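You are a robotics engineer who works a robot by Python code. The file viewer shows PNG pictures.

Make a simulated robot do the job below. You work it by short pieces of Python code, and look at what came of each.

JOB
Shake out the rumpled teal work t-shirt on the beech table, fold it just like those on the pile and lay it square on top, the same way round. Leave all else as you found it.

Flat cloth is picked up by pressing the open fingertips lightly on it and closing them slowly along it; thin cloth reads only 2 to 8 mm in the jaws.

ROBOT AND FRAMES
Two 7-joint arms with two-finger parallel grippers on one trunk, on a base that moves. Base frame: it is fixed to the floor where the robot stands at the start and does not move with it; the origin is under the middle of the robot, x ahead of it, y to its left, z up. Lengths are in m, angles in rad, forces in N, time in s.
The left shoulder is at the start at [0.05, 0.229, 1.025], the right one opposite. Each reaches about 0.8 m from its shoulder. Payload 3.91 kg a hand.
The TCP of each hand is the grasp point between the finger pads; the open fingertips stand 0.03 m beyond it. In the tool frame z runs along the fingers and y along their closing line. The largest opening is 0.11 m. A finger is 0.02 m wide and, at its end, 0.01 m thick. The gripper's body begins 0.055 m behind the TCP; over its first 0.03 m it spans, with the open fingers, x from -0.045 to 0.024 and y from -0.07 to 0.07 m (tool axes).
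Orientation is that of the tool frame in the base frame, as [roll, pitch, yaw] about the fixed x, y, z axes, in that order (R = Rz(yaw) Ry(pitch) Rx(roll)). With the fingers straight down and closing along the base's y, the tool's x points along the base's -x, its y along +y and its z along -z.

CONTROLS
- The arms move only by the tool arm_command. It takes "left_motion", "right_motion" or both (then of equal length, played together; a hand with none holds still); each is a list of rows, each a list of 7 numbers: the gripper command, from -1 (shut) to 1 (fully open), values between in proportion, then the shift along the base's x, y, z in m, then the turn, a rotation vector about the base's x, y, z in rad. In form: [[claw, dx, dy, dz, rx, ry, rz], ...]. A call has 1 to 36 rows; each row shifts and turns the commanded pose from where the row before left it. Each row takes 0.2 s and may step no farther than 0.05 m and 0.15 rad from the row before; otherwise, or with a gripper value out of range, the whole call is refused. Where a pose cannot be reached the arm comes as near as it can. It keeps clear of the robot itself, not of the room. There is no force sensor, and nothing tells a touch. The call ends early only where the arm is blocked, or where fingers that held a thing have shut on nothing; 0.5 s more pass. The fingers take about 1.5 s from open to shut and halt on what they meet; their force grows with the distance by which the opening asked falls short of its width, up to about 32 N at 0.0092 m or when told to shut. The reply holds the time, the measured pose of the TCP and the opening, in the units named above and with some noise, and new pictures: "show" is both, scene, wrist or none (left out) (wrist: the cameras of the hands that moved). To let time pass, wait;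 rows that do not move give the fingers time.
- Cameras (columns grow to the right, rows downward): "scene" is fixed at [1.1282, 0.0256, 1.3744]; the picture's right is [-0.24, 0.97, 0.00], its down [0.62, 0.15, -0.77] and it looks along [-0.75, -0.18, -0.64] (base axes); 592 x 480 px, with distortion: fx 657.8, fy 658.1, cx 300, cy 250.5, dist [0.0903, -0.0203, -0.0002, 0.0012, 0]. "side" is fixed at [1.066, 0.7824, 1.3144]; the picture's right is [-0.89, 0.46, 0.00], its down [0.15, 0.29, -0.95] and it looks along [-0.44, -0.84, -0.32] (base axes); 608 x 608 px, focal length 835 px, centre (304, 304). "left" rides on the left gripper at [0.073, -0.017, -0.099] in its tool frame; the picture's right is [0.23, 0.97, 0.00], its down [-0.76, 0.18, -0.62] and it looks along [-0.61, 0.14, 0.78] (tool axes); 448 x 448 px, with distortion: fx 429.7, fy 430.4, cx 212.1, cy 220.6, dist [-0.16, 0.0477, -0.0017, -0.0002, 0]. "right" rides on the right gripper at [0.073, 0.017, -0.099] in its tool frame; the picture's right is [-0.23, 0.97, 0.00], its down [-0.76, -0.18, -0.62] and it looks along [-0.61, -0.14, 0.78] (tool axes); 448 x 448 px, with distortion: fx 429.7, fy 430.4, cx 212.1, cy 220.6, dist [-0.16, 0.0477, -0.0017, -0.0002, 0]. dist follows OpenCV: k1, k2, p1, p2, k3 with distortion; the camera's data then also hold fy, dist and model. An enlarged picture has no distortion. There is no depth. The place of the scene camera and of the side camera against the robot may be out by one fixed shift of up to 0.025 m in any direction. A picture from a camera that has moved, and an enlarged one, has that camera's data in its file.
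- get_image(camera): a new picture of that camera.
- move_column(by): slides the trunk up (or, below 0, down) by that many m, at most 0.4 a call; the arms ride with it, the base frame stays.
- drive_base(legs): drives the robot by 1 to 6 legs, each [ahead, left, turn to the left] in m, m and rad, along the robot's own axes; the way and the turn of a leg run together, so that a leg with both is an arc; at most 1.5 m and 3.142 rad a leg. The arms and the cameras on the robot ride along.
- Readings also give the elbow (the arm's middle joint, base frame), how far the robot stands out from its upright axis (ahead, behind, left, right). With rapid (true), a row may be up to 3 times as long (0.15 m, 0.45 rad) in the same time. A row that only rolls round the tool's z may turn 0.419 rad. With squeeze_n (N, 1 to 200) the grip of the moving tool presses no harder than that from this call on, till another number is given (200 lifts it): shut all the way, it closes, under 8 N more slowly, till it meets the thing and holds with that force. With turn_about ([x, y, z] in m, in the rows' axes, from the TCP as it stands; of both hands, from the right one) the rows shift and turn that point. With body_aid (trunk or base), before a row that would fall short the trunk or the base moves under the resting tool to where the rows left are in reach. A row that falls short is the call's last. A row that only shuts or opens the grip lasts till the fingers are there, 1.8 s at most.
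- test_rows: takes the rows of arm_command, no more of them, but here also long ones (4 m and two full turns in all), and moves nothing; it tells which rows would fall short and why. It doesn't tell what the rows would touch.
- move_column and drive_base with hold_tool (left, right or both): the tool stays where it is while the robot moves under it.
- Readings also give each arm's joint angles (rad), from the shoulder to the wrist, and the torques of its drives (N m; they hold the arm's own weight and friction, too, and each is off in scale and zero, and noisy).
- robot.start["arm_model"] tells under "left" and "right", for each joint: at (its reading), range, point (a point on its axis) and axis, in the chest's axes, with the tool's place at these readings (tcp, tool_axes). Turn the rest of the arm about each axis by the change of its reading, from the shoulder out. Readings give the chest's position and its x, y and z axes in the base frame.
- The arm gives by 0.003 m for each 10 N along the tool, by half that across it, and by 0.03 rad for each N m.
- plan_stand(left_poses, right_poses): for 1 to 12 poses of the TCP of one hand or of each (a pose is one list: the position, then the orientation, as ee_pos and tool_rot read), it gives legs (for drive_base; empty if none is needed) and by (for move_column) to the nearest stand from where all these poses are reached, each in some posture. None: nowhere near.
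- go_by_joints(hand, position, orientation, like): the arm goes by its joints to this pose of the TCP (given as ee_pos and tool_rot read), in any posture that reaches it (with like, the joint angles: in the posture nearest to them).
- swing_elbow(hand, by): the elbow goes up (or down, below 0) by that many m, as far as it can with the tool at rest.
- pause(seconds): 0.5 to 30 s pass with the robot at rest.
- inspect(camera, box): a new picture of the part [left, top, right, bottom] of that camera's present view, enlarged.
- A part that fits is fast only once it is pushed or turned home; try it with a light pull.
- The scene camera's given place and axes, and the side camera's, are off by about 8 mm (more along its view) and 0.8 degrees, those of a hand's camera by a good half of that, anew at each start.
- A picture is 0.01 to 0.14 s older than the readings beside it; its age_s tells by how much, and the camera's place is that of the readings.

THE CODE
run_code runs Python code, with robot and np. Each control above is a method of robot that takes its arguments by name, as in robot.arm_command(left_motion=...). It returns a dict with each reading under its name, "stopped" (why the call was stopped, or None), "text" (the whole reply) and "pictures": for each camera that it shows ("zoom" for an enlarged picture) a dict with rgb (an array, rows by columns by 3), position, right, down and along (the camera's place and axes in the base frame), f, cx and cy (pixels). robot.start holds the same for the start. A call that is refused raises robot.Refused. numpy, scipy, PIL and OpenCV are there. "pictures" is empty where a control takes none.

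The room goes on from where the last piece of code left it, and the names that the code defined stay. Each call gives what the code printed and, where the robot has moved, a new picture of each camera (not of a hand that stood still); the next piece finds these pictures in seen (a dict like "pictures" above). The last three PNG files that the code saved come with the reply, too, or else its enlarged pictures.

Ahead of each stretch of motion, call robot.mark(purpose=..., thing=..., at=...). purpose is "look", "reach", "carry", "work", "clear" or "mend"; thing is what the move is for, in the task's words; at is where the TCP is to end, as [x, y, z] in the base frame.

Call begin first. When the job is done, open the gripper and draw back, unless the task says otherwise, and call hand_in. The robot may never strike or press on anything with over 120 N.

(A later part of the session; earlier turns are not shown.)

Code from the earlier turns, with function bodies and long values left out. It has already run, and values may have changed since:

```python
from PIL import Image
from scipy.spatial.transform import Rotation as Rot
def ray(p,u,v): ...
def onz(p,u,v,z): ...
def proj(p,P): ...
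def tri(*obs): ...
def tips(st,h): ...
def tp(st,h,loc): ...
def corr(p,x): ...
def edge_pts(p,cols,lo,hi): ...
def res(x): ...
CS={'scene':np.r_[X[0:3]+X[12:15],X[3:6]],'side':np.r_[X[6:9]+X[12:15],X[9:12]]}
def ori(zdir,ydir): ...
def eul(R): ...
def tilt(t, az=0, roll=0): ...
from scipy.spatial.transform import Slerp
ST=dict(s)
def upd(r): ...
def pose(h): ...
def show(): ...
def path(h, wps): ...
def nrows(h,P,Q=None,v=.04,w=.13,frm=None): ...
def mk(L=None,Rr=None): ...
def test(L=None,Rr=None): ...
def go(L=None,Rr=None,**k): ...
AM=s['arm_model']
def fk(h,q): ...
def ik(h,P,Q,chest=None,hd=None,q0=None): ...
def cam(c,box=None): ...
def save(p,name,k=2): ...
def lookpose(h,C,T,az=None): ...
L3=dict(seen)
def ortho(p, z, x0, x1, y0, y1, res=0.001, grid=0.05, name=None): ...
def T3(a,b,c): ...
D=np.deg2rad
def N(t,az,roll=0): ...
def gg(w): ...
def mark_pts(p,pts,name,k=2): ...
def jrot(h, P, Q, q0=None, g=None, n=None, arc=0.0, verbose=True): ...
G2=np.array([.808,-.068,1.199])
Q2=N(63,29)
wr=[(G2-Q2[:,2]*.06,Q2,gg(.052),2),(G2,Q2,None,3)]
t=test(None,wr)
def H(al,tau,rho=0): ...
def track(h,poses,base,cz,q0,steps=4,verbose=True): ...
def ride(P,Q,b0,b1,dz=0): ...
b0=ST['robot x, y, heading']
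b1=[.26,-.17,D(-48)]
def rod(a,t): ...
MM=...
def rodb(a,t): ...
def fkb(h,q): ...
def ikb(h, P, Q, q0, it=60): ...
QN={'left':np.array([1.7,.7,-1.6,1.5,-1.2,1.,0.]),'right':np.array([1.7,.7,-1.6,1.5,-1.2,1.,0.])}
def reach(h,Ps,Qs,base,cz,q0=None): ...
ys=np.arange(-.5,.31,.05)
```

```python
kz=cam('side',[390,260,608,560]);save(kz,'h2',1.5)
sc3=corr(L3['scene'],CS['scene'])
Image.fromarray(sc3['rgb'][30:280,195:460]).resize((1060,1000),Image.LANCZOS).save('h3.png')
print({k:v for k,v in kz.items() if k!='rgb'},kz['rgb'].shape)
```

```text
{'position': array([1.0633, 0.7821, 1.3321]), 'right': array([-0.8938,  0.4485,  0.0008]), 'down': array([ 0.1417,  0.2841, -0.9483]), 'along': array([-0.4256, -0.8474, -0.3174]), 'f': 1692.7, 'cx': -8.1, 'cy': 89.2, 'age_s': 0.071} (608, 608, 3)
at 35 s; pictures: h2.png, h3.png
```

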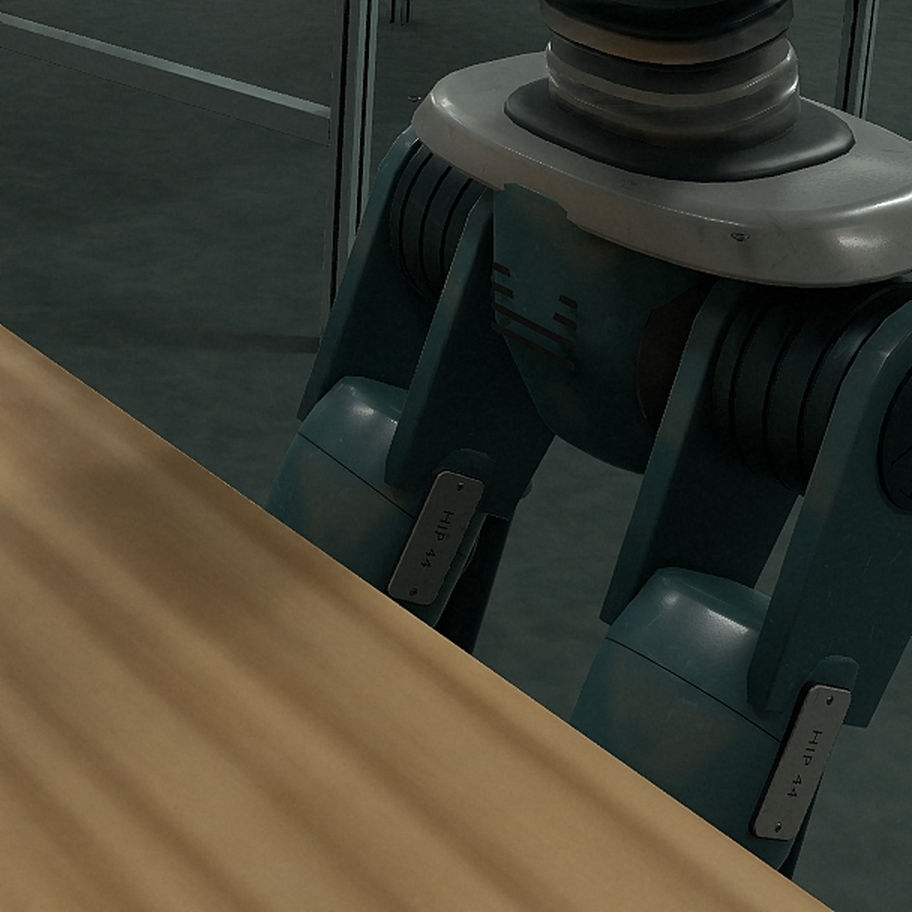

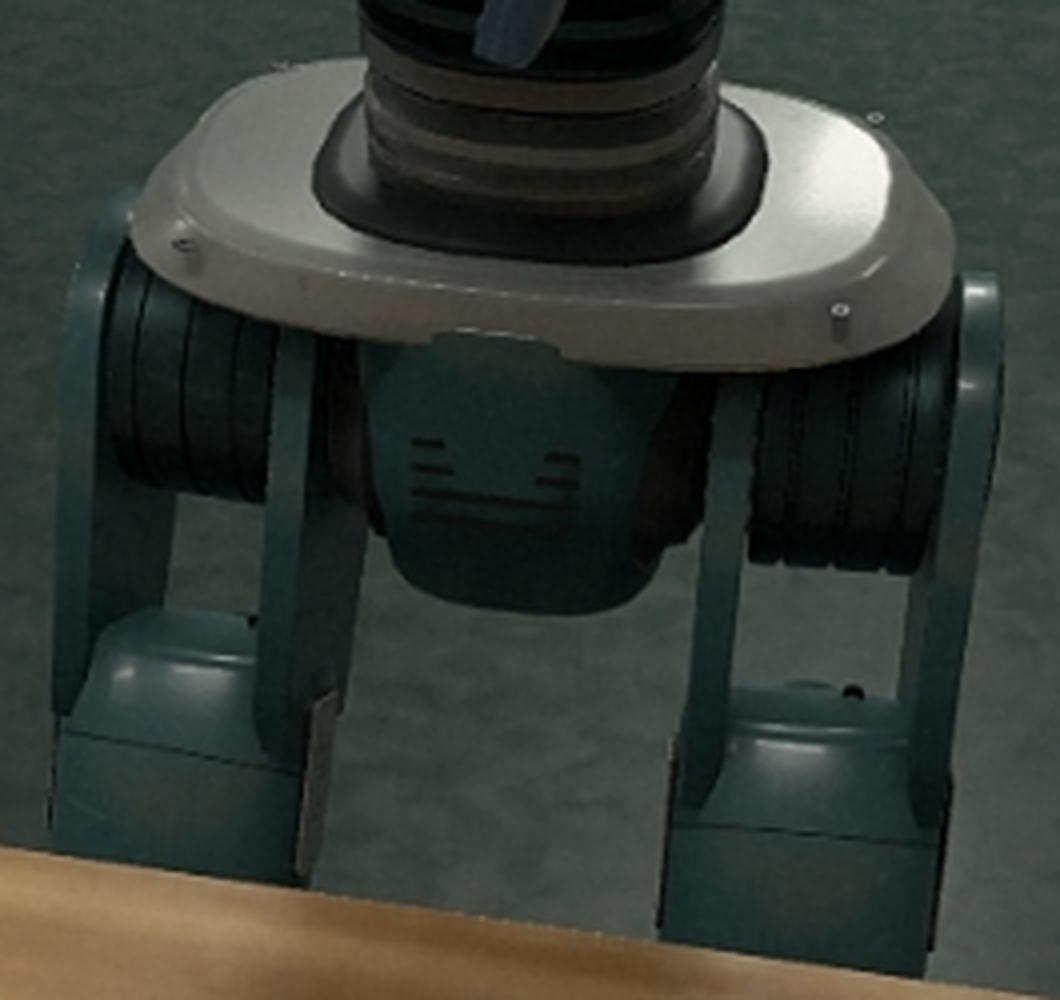

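```python
b0=ST['robot x, y, heading'];Rz=Rot.from_euler('z',b0[2]).as_matrix()
for nm,a_,b_ in(('screw',(740,236),(840,310)),('notchL',(568,215),(562,348)),('fork tip outer',(760,700),(925,830)),('fork inner',(603,620),(690,815)),('cover line',(607,640),(675,825)),('fork R',(300,418),(60,712)),('hip',(880,350),(980,385))):
    X,e=tri((kz,a_[0]/1.5,a_[1]/1.5),(sc3,195+b_[0]/4,30+b_[1]/4));print(nm,(X-[b0[0],b0[1],0])@Rz,e)
```

```text
screw [0.0215 0.1181 0.9238] [0.001, 0.001]
notchL [0.0371 0.0225 0.9061] [0.0014, 0.0014]
fork tip outer [0.0431 0.1769 0.7184] [0.0019, 0.0019]
fork inner [0.054  0.0854 0.7182] [0.0011, 0.0011]
cover line [0.0433 0.079  0.7021] [0.0001, 0.0001]
fork R [ 0.042  -0.1793  0.7166] [0.0005, 0.0005]
hip [-0.0162  0.1714  0.8795] [0.0006, 0.0006]
at 35 s; pictures: none, as the robot has not moved
```

```python
for x in(0.95,1.0,1.05,1.1,1.15):
  for t in (0,40):
    r=robot.plan_stand(left_poses=[[x,0.1,.83]+eul(N(t,0))],right_poses=[[x,-0.4,.83]+eul(N(t,0))]);print(x,t,r['text'].replace('\n',' '))
r=robot.plan_stand(left_poses=[[1.15,0.1,1.3]+eul(N(90,0))],right_poses=[[1.15,-0.4,1.3]+eul(N(90,0))]);print(r['text'])
r=robot.plan_stand(left_poses=[[1.2,0.1,1.3]+eul(N(90,0))],right_poses=[[1.2,-0.4,1.3]+eul(N(90,0))]);print(r['text'])
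```

```text
0.95 0 legs: [[0.075, 0.0, 0.0]] by: -0.2
0.95 40 legs: [[0.075, 0.0, 0.0]] by: -0.1
1.0 0 legs: None by: None
1.0 40 legs: [[0.075, 0.0, 0.0]] by: -0.2
1.05 0 legs: None by: None
1.05 40 legs: [[0.075, 0.0, 0.0]] by: -0.2
1.1 0 legs: None by: None
1.1 40 legs: None by: None
1.15 0 legs: None by: None
1.15 40 legs: None by: None
solution.py:74: UserWarning: Gimbal lock detected. Setting third angle to zero since it is not possible to uniquely determine all angles.
legs: None
by: None
legs: None
by: None
at 35 s; pictures: scene, side
```

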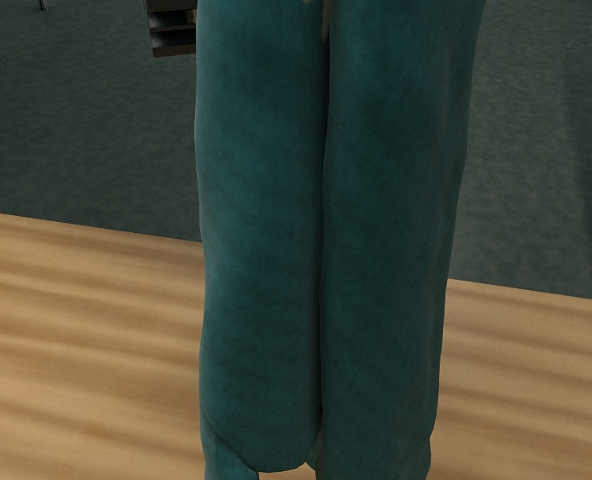

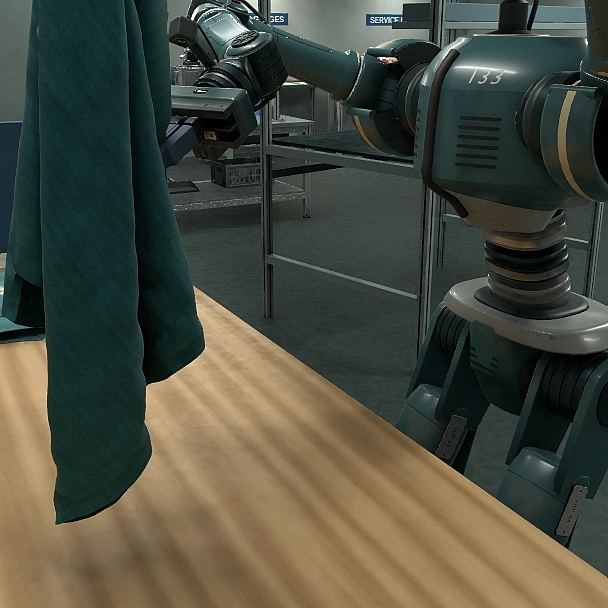

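```python
def drive_to(x,y,hd,**k):
    b=ST['robot x, y, heading'];th=hd-b[2];d=np.array([x-b[0],y-b[1]]);a=-(b[2]+th/2)
    v=np.array([[np.cos(a),-np.sin(a)],[np.sin(a),np.cos(a)]])@d/np.sinc(th/2/np.pi)
    return upd(robot.drive_base(legs=[[float(v[0]),float(v[1]),float(th)]],**k))
robot.mark(purpose='carry',thing='teal work t-shirt',at=[.85,-.41,1.58])
drive_to(.30,-.26,D(-25));show()
def slerp(A,B,t): return Slerp([0,1],Rot.from_matrix([A,B]))(t).as_matrix()
pl,Rl=pose('left');pr,Rr_=pose('right')
EL=np.array([.955,-.465,1.45]);ER=np.array([.58,-.478,1.45]);QLe=H(2,48,30);QRe=H(2,25,15)
wl=[];wr=[];n=14
d0=(pl-pr);d1=EL-ER;u0=d0/np.linalg.norm(d0);u1=d1/np.linalg.norm(d1);om=np.arccos(u0@u1)
for t in np.arange(1,n+1)/n:
    u=(np.sin((1-t)*om)*u0+np.sin(t*om)*u1)/np.sin(om);Ln=np.linalg.norm(d0)*(1-t)+np.linalg.norm(d1)*t-.02*np.sin(np.pi*t)
    a_=pl+(EL-pl)*np.array([t,t,t*t]);wl.append((a_,slerp(Rl,QLe,t),None,1));wr.append((a_-u*Ln,slerp(Rr_,QRe,t),None,1))
kw=mk(wl,wr);print([np.linalg.norm(np.array(v)[:,1:4],axis=1).max() for v in kw.values()],[np.linalg.norm(np.array(v)[:,4:],axis=1).max() for v in kw.values()])
t=test(wl,wr)
```

```text
left [0.8672, -0.4068, 1.5806] [3.102, -1.361, -0.345] gap 0.0034 q [2.683, 0.239, -2.063, 1.107, -1.592, 1.014, 0.962] elb [0.593, -0.0859, 1.493]
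right [0.8245, -0.4405, 1.1987] [3.129, -1.1, 0.045] gap 0.0031 q [1.955, 0.307, -1.812, 1.772, -2.344, 0.911, 1.426] elb [0.4671, -0.677, 1.332]
t 37.3 base [0.2958, -0.2637, -0.435] chest [0.2969, -0.2605, 1.2236] stopped None
[np.float64(0.019500823704556247), np.float64(0.03431313539537058)] [np.float64(0.07856101508905668), np.float64(0.06687757255363525)]
TEST every row is in reach
at 38 s; pictures: scene, right, left, side
```

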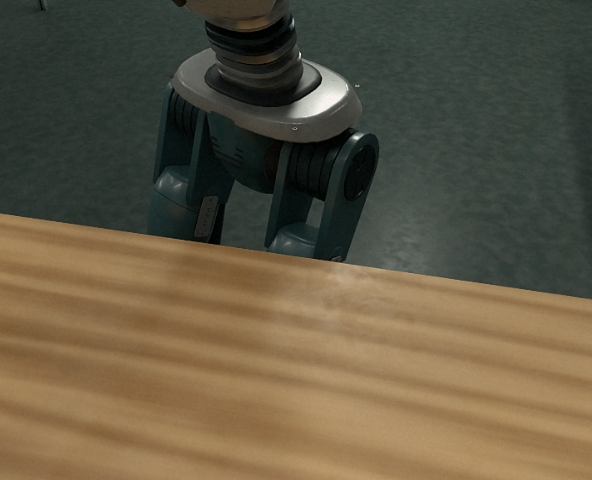

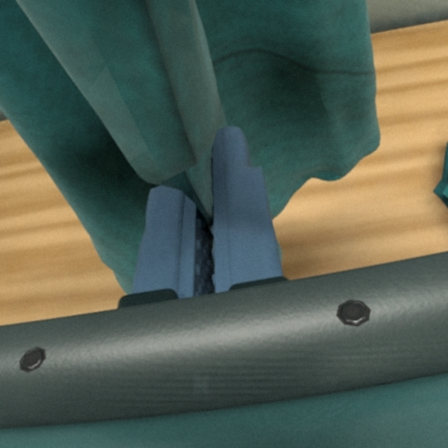

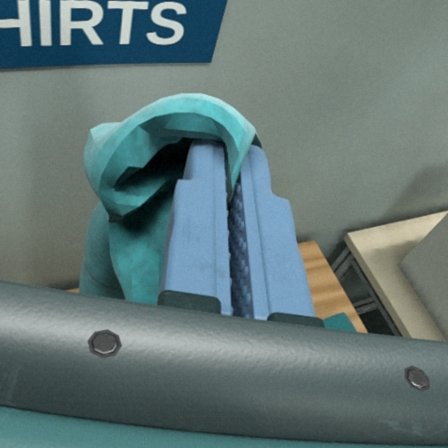

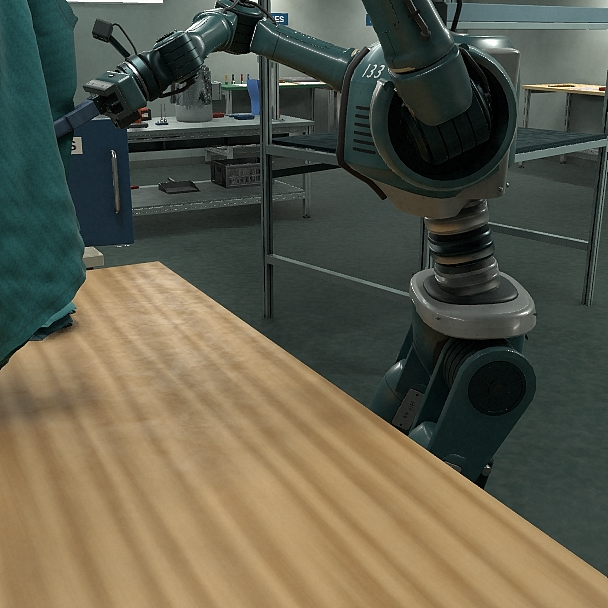

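```python
robot.mark(purpose='work',thing='teal work t-shirt',at=list(map(float,EL)))
go(wl,wr);show()
```

```text
left [0.9546, -0.4678, 1.4494] [2.232, -0.339, 0.44] gap 0.0031 q [2.22, 0.129, -1.773, 0.51, -1.127, 1.121, 1.138] elb [0.6731, -0.163, 1.408]
right [0.5802, -0.4795, 1.4496] [2.692, -0.236, 0.148] gap 0.0031 q [2.676, 0.271, -1.634, 1.403, -1.059, 2.011, 0.559] elb [0.3419, -0.6071, 1.4949]
t 41.9 base [0.2959, -0.2641, -0.435] chest [0.2966, -0.2622, 1.2239] stopped None
at 42 s; pictures: scene, right, left, side
```

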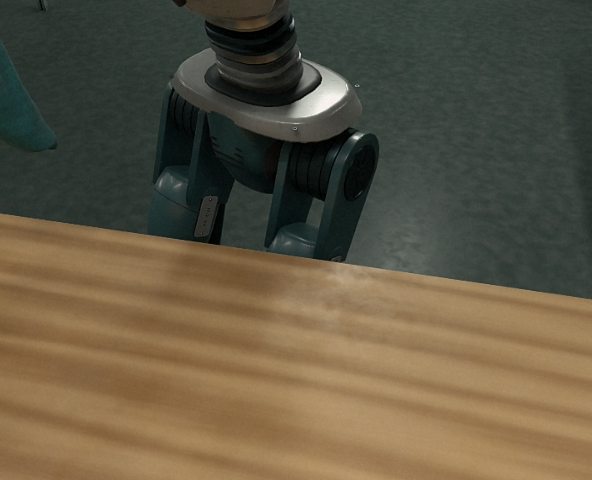

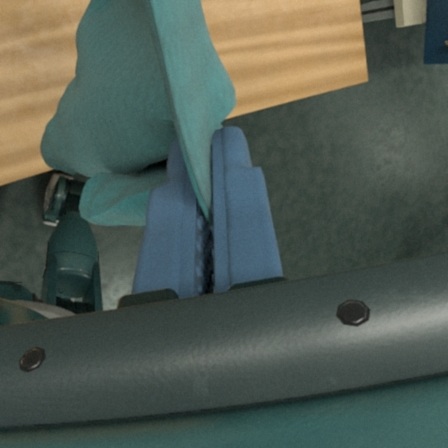

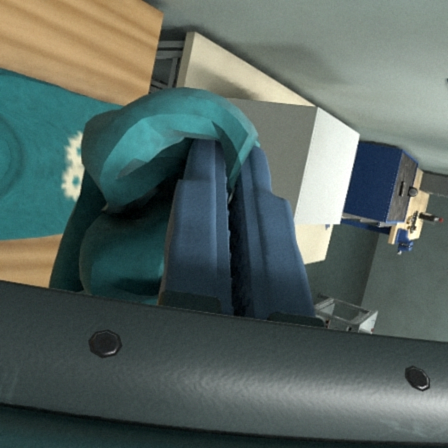

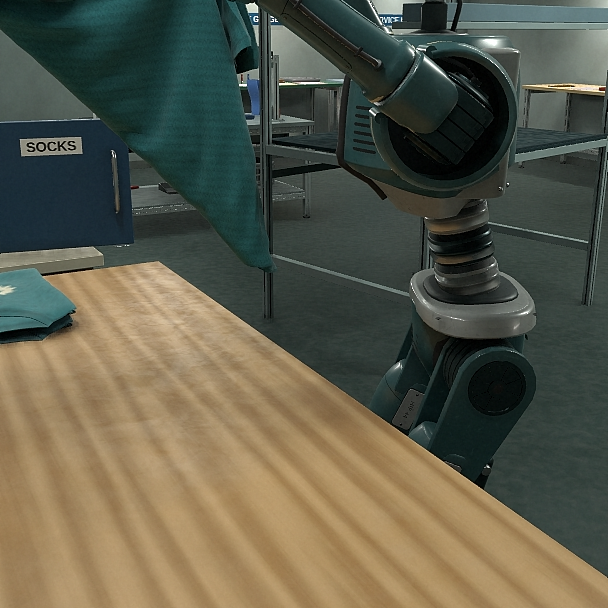

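```python
k2=cam('side',[0,0,320,320]);save(k2,'h2',1.6)
k1=cam('left');save(k1,'h1',2)
k3=cam('right');save(k3,'h3',2)
sdn=cam('side');print(tri((sdn,272,270),(cam('scene'),56,146)))
for uv in((0,30),(130,150),(272,270)):
    o,d=ray(sdn,*uv);print(o+d*(-.47-o[1])/d[1])
```

```text
(array([ 0.5178, -0.4238,  0.947 ]), [0.0017, 0.0017])
[ 0.8969 -0.47    1.3246]
[ 0.7287 -0.47    1.1522]
[ 0.4959 -0.47    0.9336]
at 44 s; pictures: h2.png, h1.png, h3.png
```

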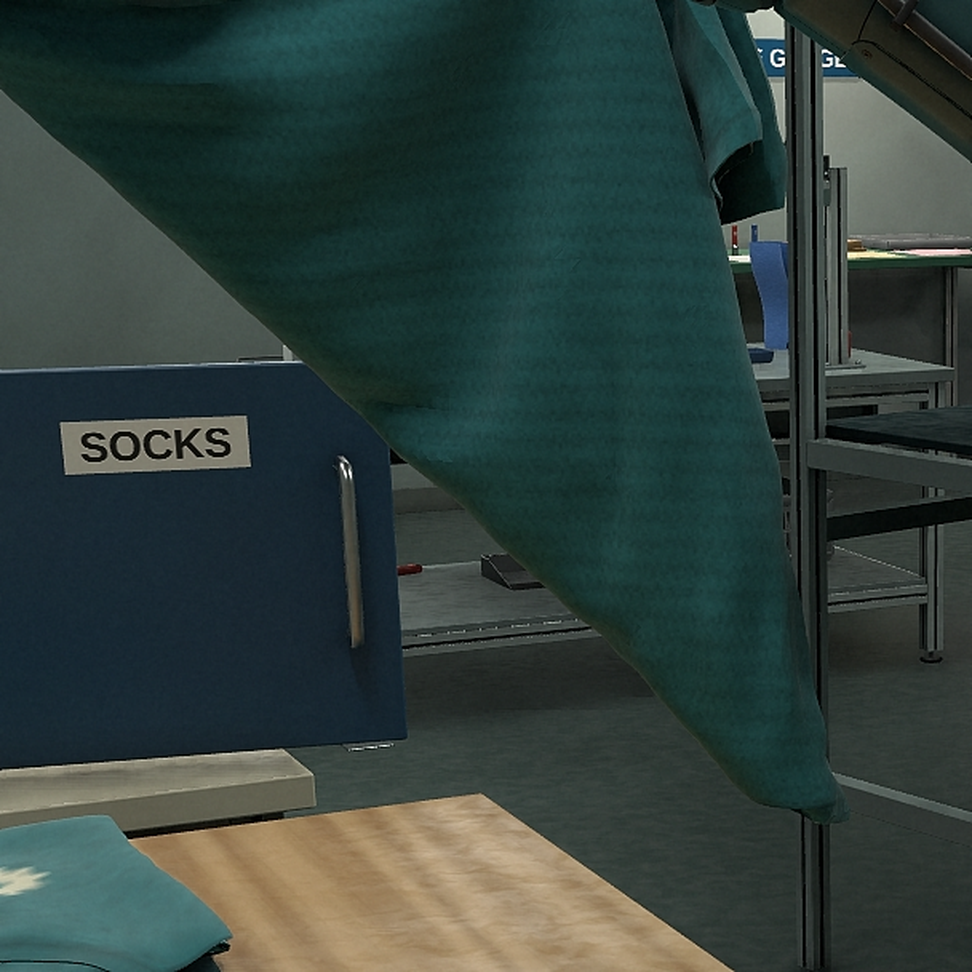

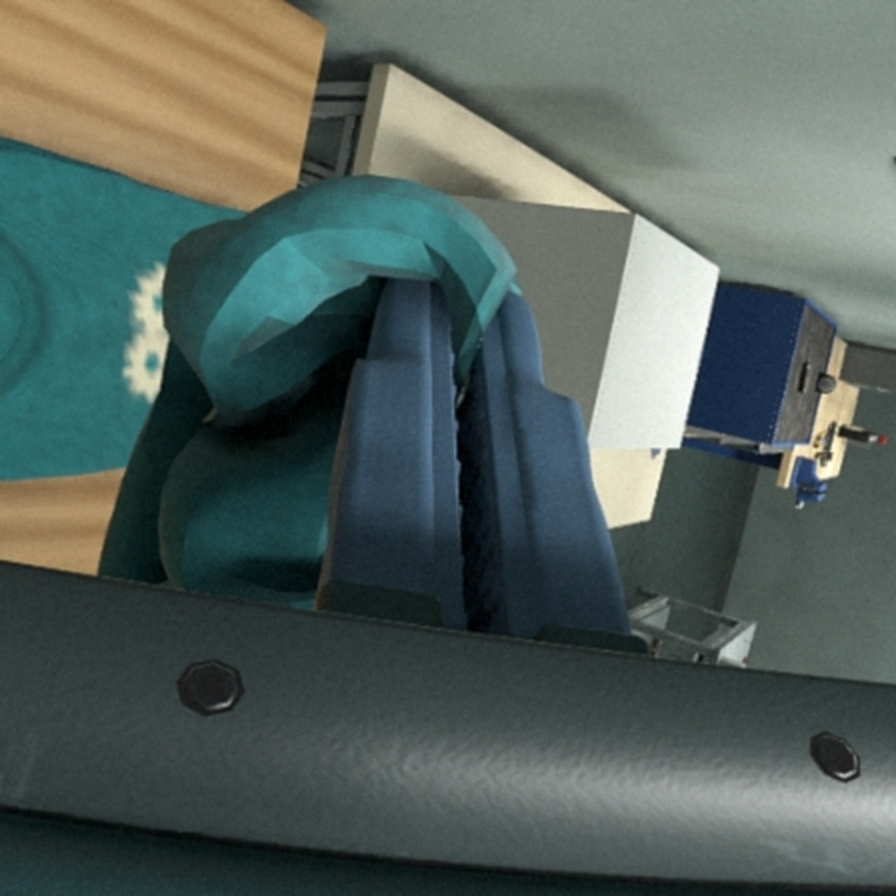

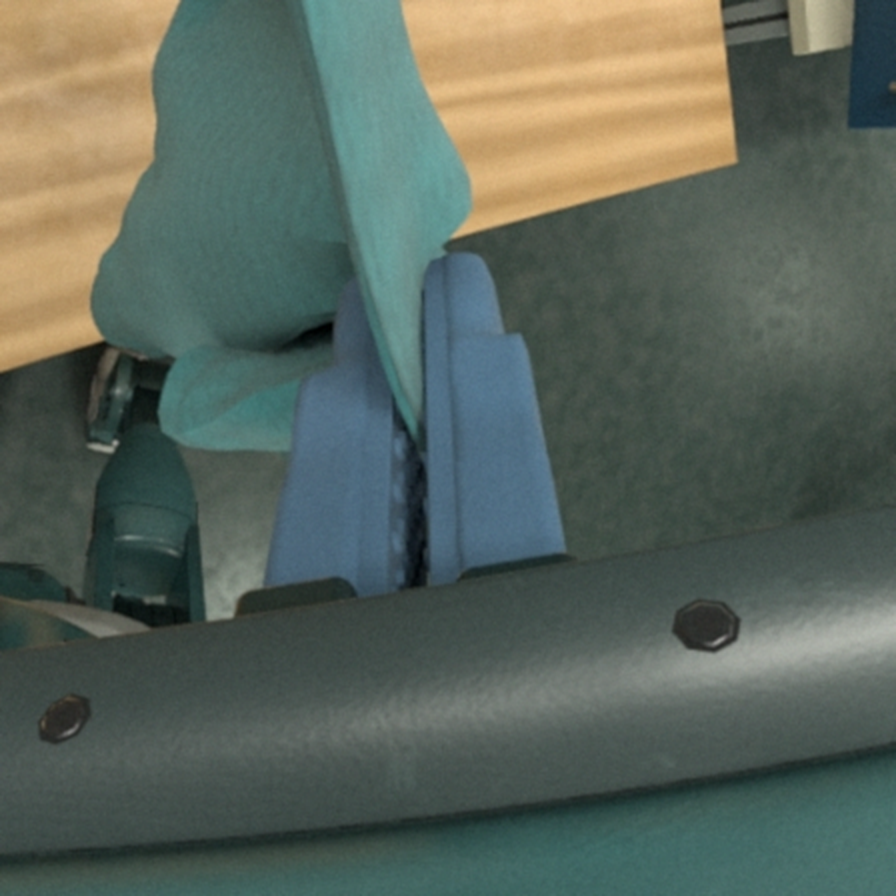

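```python
def saveb(p,name,k=1.6,g=.6):
    im=Image.fromarray((255*(p['rgb']/255.)**g).astype(np.uint8));im.resize((int(im.width*k),int(im.height*k)),Image.LANCZOS).save(name+'.png')
saveb(cam('side',[170,0,300,130]),'h1');saveb(cam('side',[180,170,300,290]),'h2');saveb(cam('scene',[0,20,140,170]),'h3')
print(proj(k3,[[.518,-.424,.947],[.73,-.47,1.15],[.6,-.47,1.02]])*2)
print(ST['left_joint torques'],ST['right_joint torques'])
```

```text
[[108.942  333.2668]
 [ 83.8719 -89.9108]
 [146.6503 202.1281]]
[15.12, 2.69, 2.71, -3.82, -0.5, -1.06, 0.05] [9.53, 2.63, 3.65, -3.47, -0.58, 0.13, 0.09]
at 44 s; pictures: h1.png, h2.png, h3.png
```

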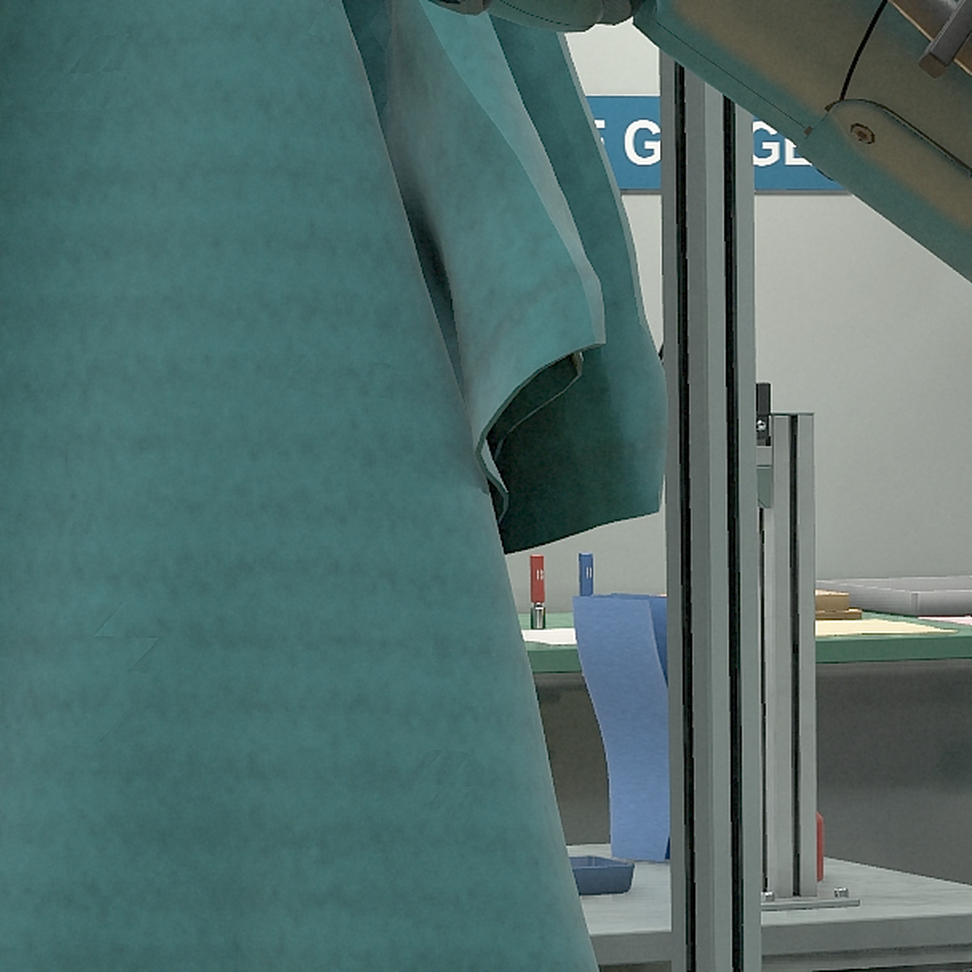

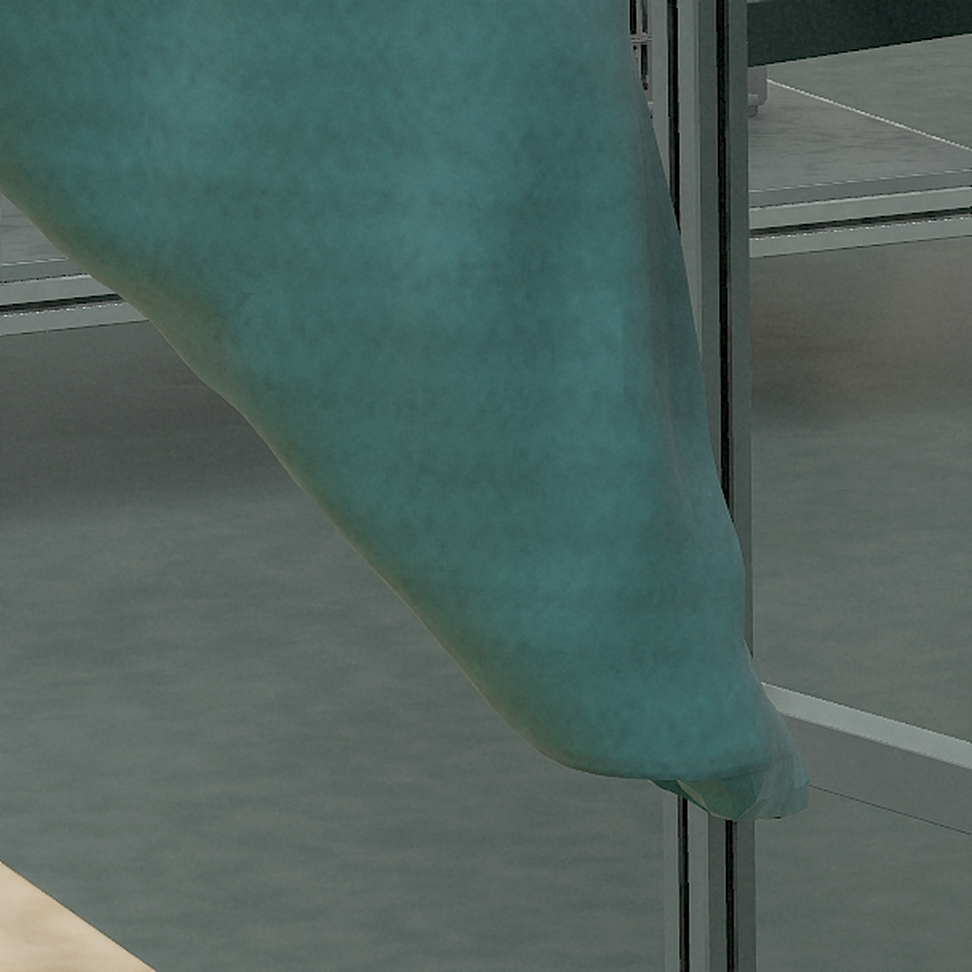

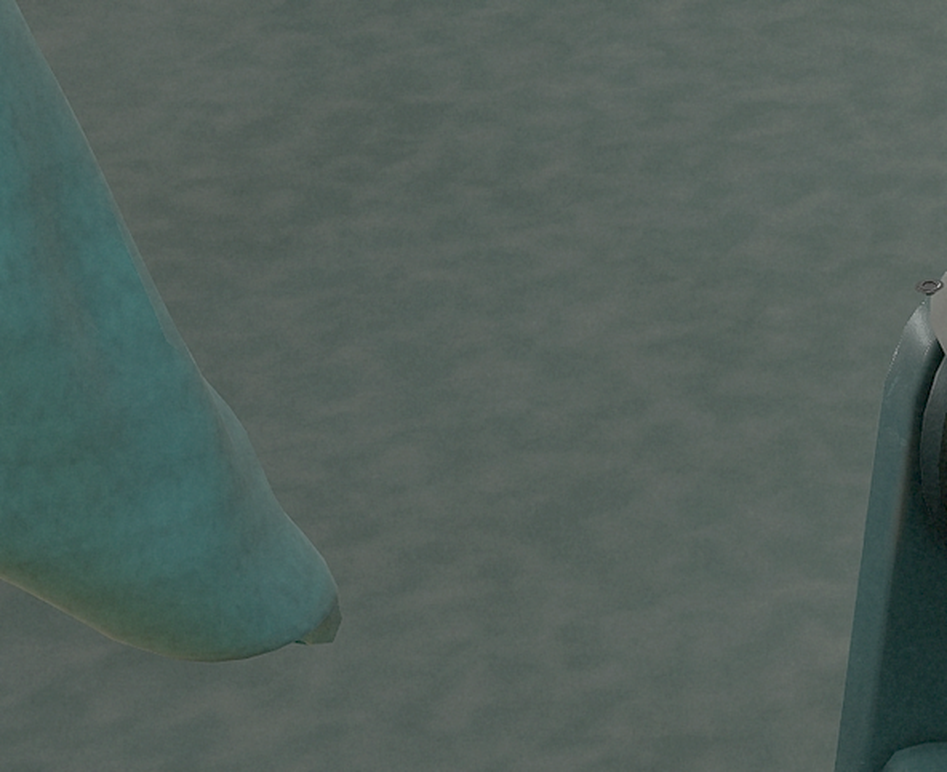

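```python
saveb(cam('right',[70,80,260,270]),'h1',2,.8);saveb(cam('right',[30,0,270,240]),'h2',2,.8)
```

```text
at 44 s; pictures: h1.png, h2.png
```

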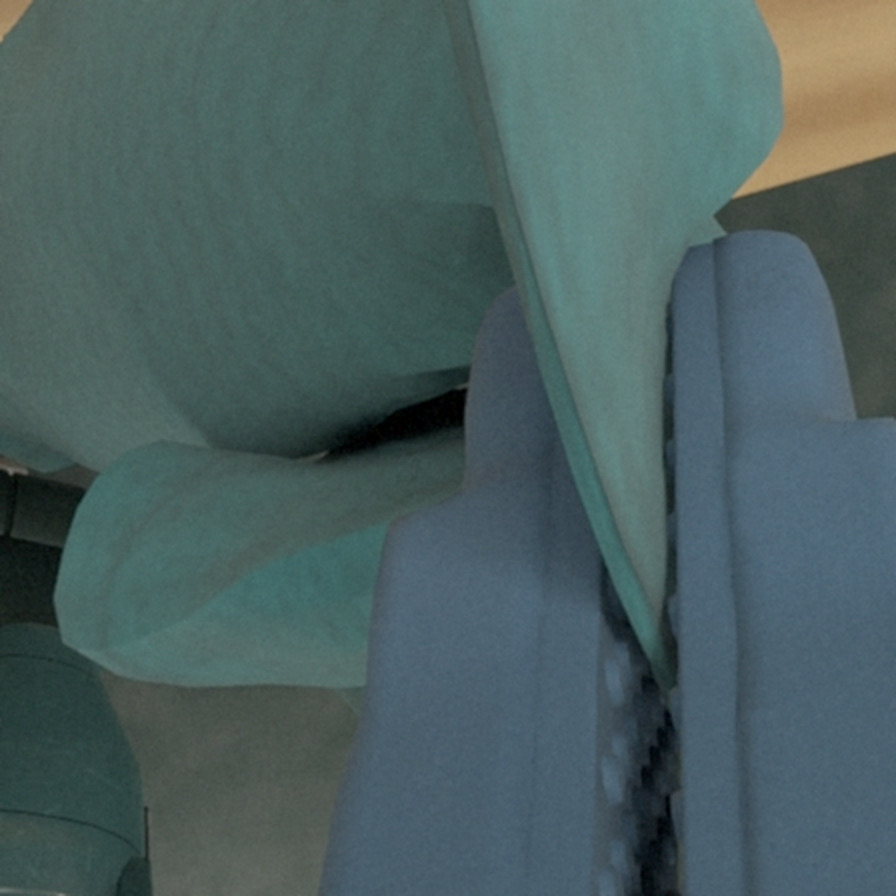

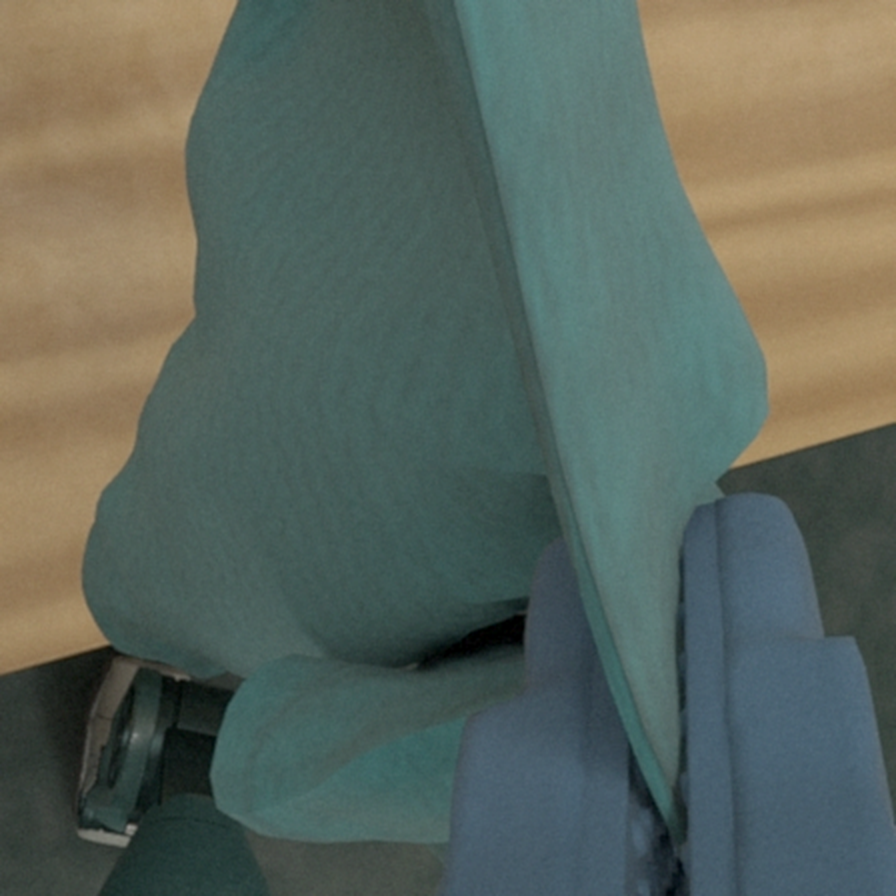

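```python
def arc_pair(EL,QL,ER,QR,n,zlead=1.0,slack=.02):
    pl,Rl=pose('left');pr,Rr_=pose('right');wl=[];wr=[]
    d0=(pl-pr);d1=np.array(EL)-ER;u0=d0/np.linalg.norm(d0);u1=d1/np.linalg.norm(d1);om=max(np.arccos(np.clip(u0@u1,-1,1)),1e-4)
    for t in np.arange(1,n+1)/n:
        u=(np.sin((1-t)*om)*u0+np.sin(t*om)*u1)/np.sin(om);Ln=np.linalg.norm(d0)*(1-t)+np.linalg.norm(d1)*t-slack*np.sin(np.pi*t)
        tz=t*t if zlead>0 else (1-(1-t)**2 if zlead<0 else t)
        a_=pl+(np.array(EL)-pl)*np.array([t,t,tz]);wl.append((a_,slerp(Rl,QL,t),None,1));wr.append((a_-u*Ln,slerp(Rr_,QR,t),None,1))
    return wl,wr
QLh=Rot.from_euler('xyz',[3.102,-1.361,-0.345]).as_matrix();QRh=Rot.from_euler('xyz',[3.129,-1.1,0.045]).as_matrix()
wl,wr=arc_pair([.797,-.387,1.58],QLh,np.array([.7545,-.4205,1.199]),QRh,12,zlead=-1)
t=test(wl,wr)
if 'short' not in t['text']:
    robot.mark(purpose='mend',thing='teal work t-shirt',at=[.755,-.42,1.2])
    go(wl,wr);show()
```

```text
TEST every row is in reach
left [0.7978, -0.3874, 1.58] [3.12, -1.362, -0.363] gap 0.0031 q [2.749, 0.351, -1.899, 1.358, -1.695, 1.201, 1.082] elb [0.585, -0.046, 1.4962]
right [0.7538, -0.4198, 1.1991] [3.124, -1.101, 0.051] gap 0.0031 q [2.124, 0.328, -1.897, 2.047, -2.361, 1.002, 1.674] elb [0.4431, -0.6751, 1.3752]
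t 47.5 base [0.2958, -0.2641, -0.435] chest [0.2965, -0.262, 1.2236] stopped None
at 48 s; pictures: scene, right, left, side
```

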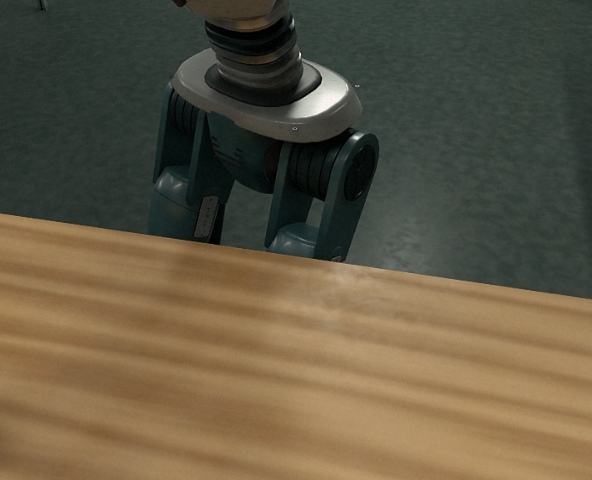

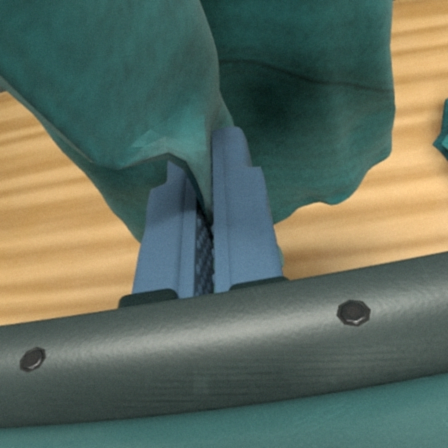

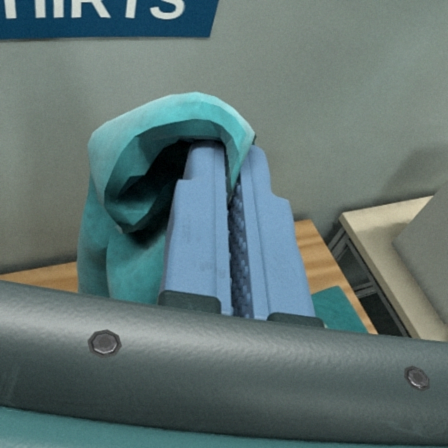

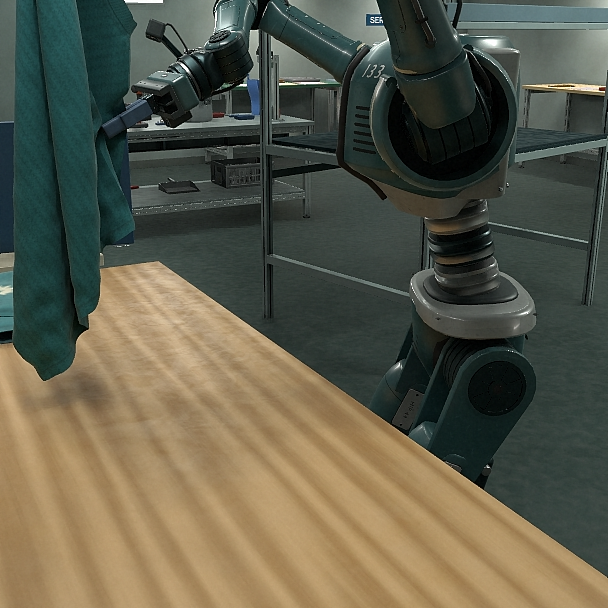

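```python
saveb(cam('side',[40,10,200,250]),'h1',1.6,.7)
go(None,[(None,None,gg(.03),1),(None,None,None,2)]);show()
saveb(cam('side',[40,10,200,250]),'h2',1.6,.7);saveb(cam('right',[60,0,360,300]),'h3',2,.8)
```

```text
left [0.7978, -0.3876, 1.58] [3.118, -1.361, -0.36] gap 0.0031 q [2.749, 0.351, -1.899, 1.358, -1.693, 1.201, 1.082] elb [0.5849, -0.0469, 1.4959]
right [0.7539, -0.4201, 1.1993] [3.133, -1.1, 0.044] gap 0.03 q [2.122, 0.33, -1.895, 2.047, -2.358, 1.0, 1.674] elb [0.4431, -0.6751, 1.3752]
t 51.7 base [0.2959, -0.2641, -0.435] chest [0.2965, -0.2621, 1.2236] stopped None
at 53 s; pictures: scene, right, side, h1.png, h2.png, h3.png
```

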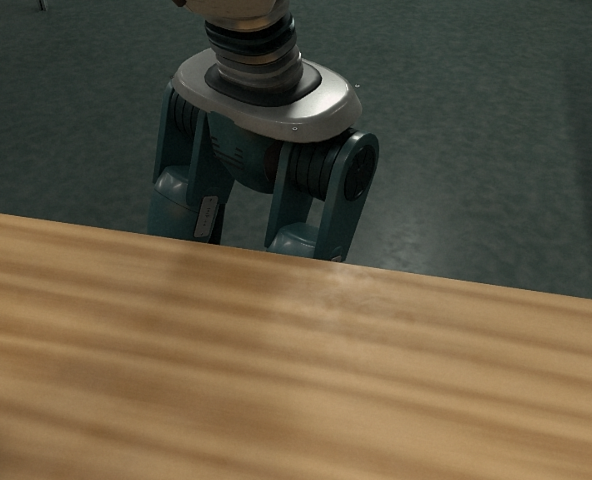

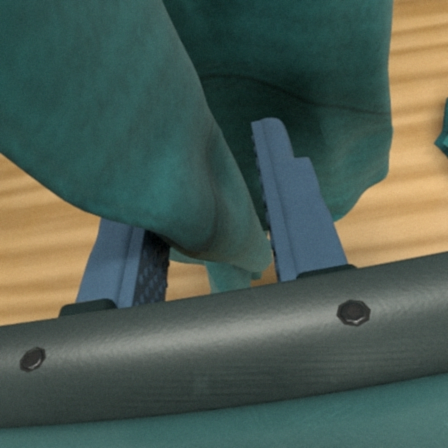

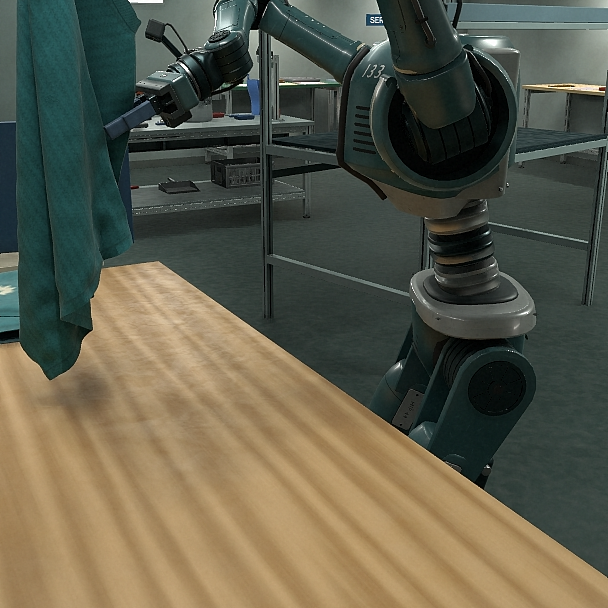

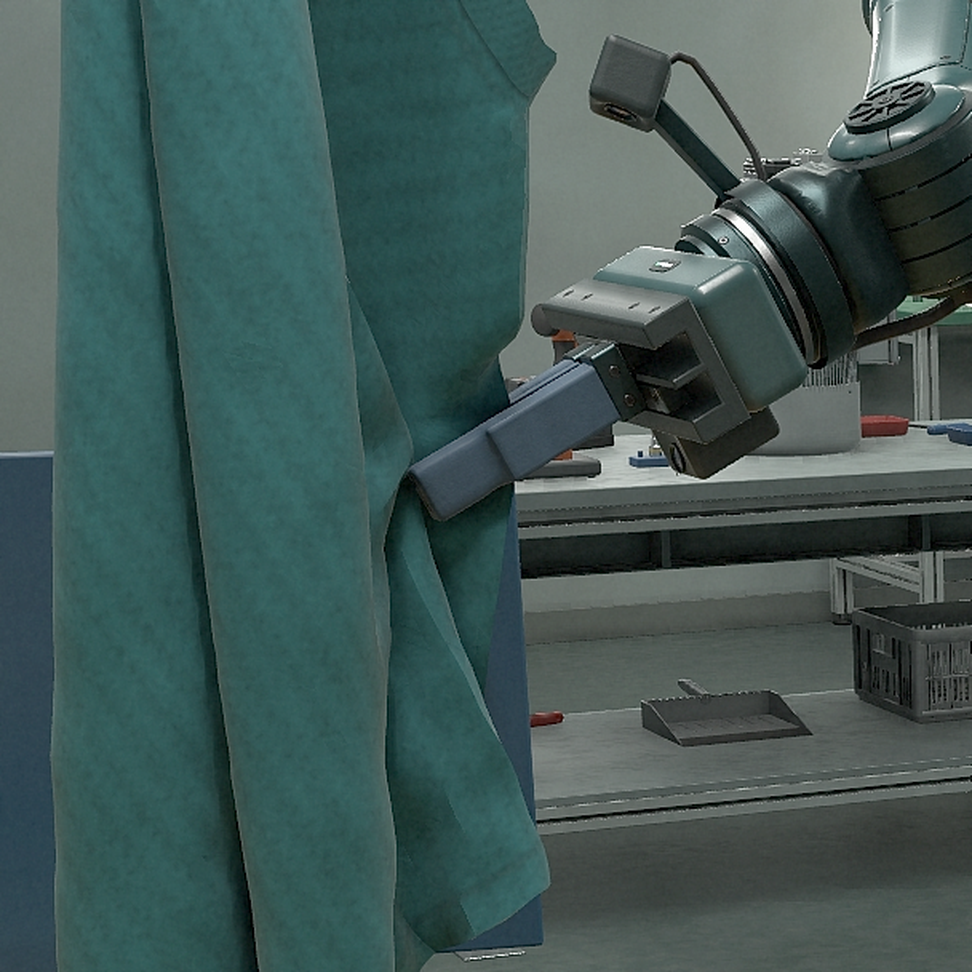

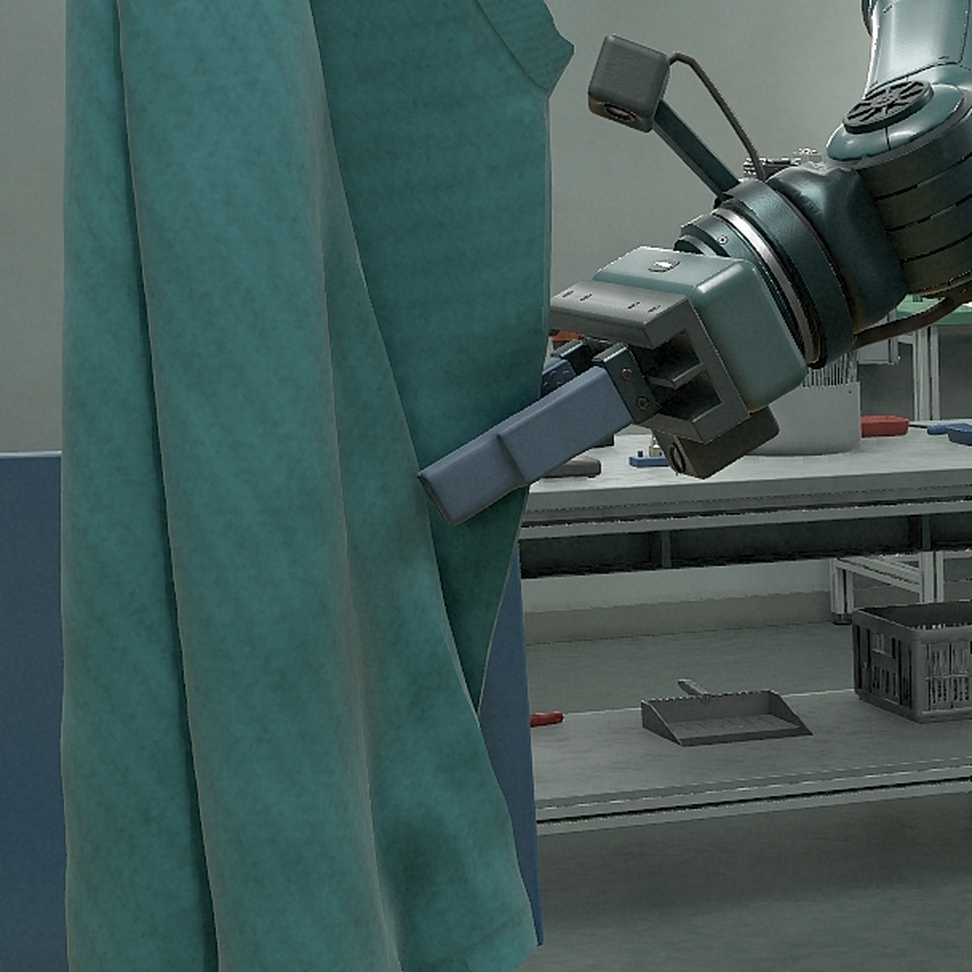

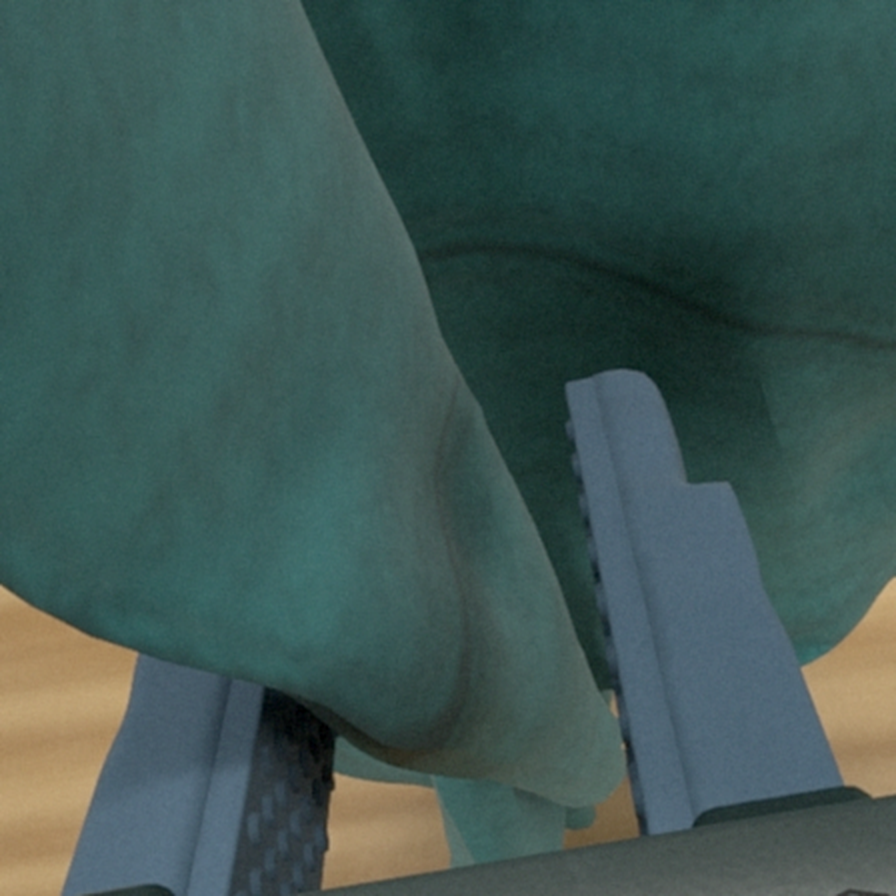

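```python
p,R=pose('right')
go(None,[(p-R[:,2]*.024+np.array([0,0,-.004]),None,None,2)])
saveb(cam('side',[40,10,200,250]),'h2',1.6,.7)
```

```text
at 54 s; pictures: scene, right, side, h2.png
```

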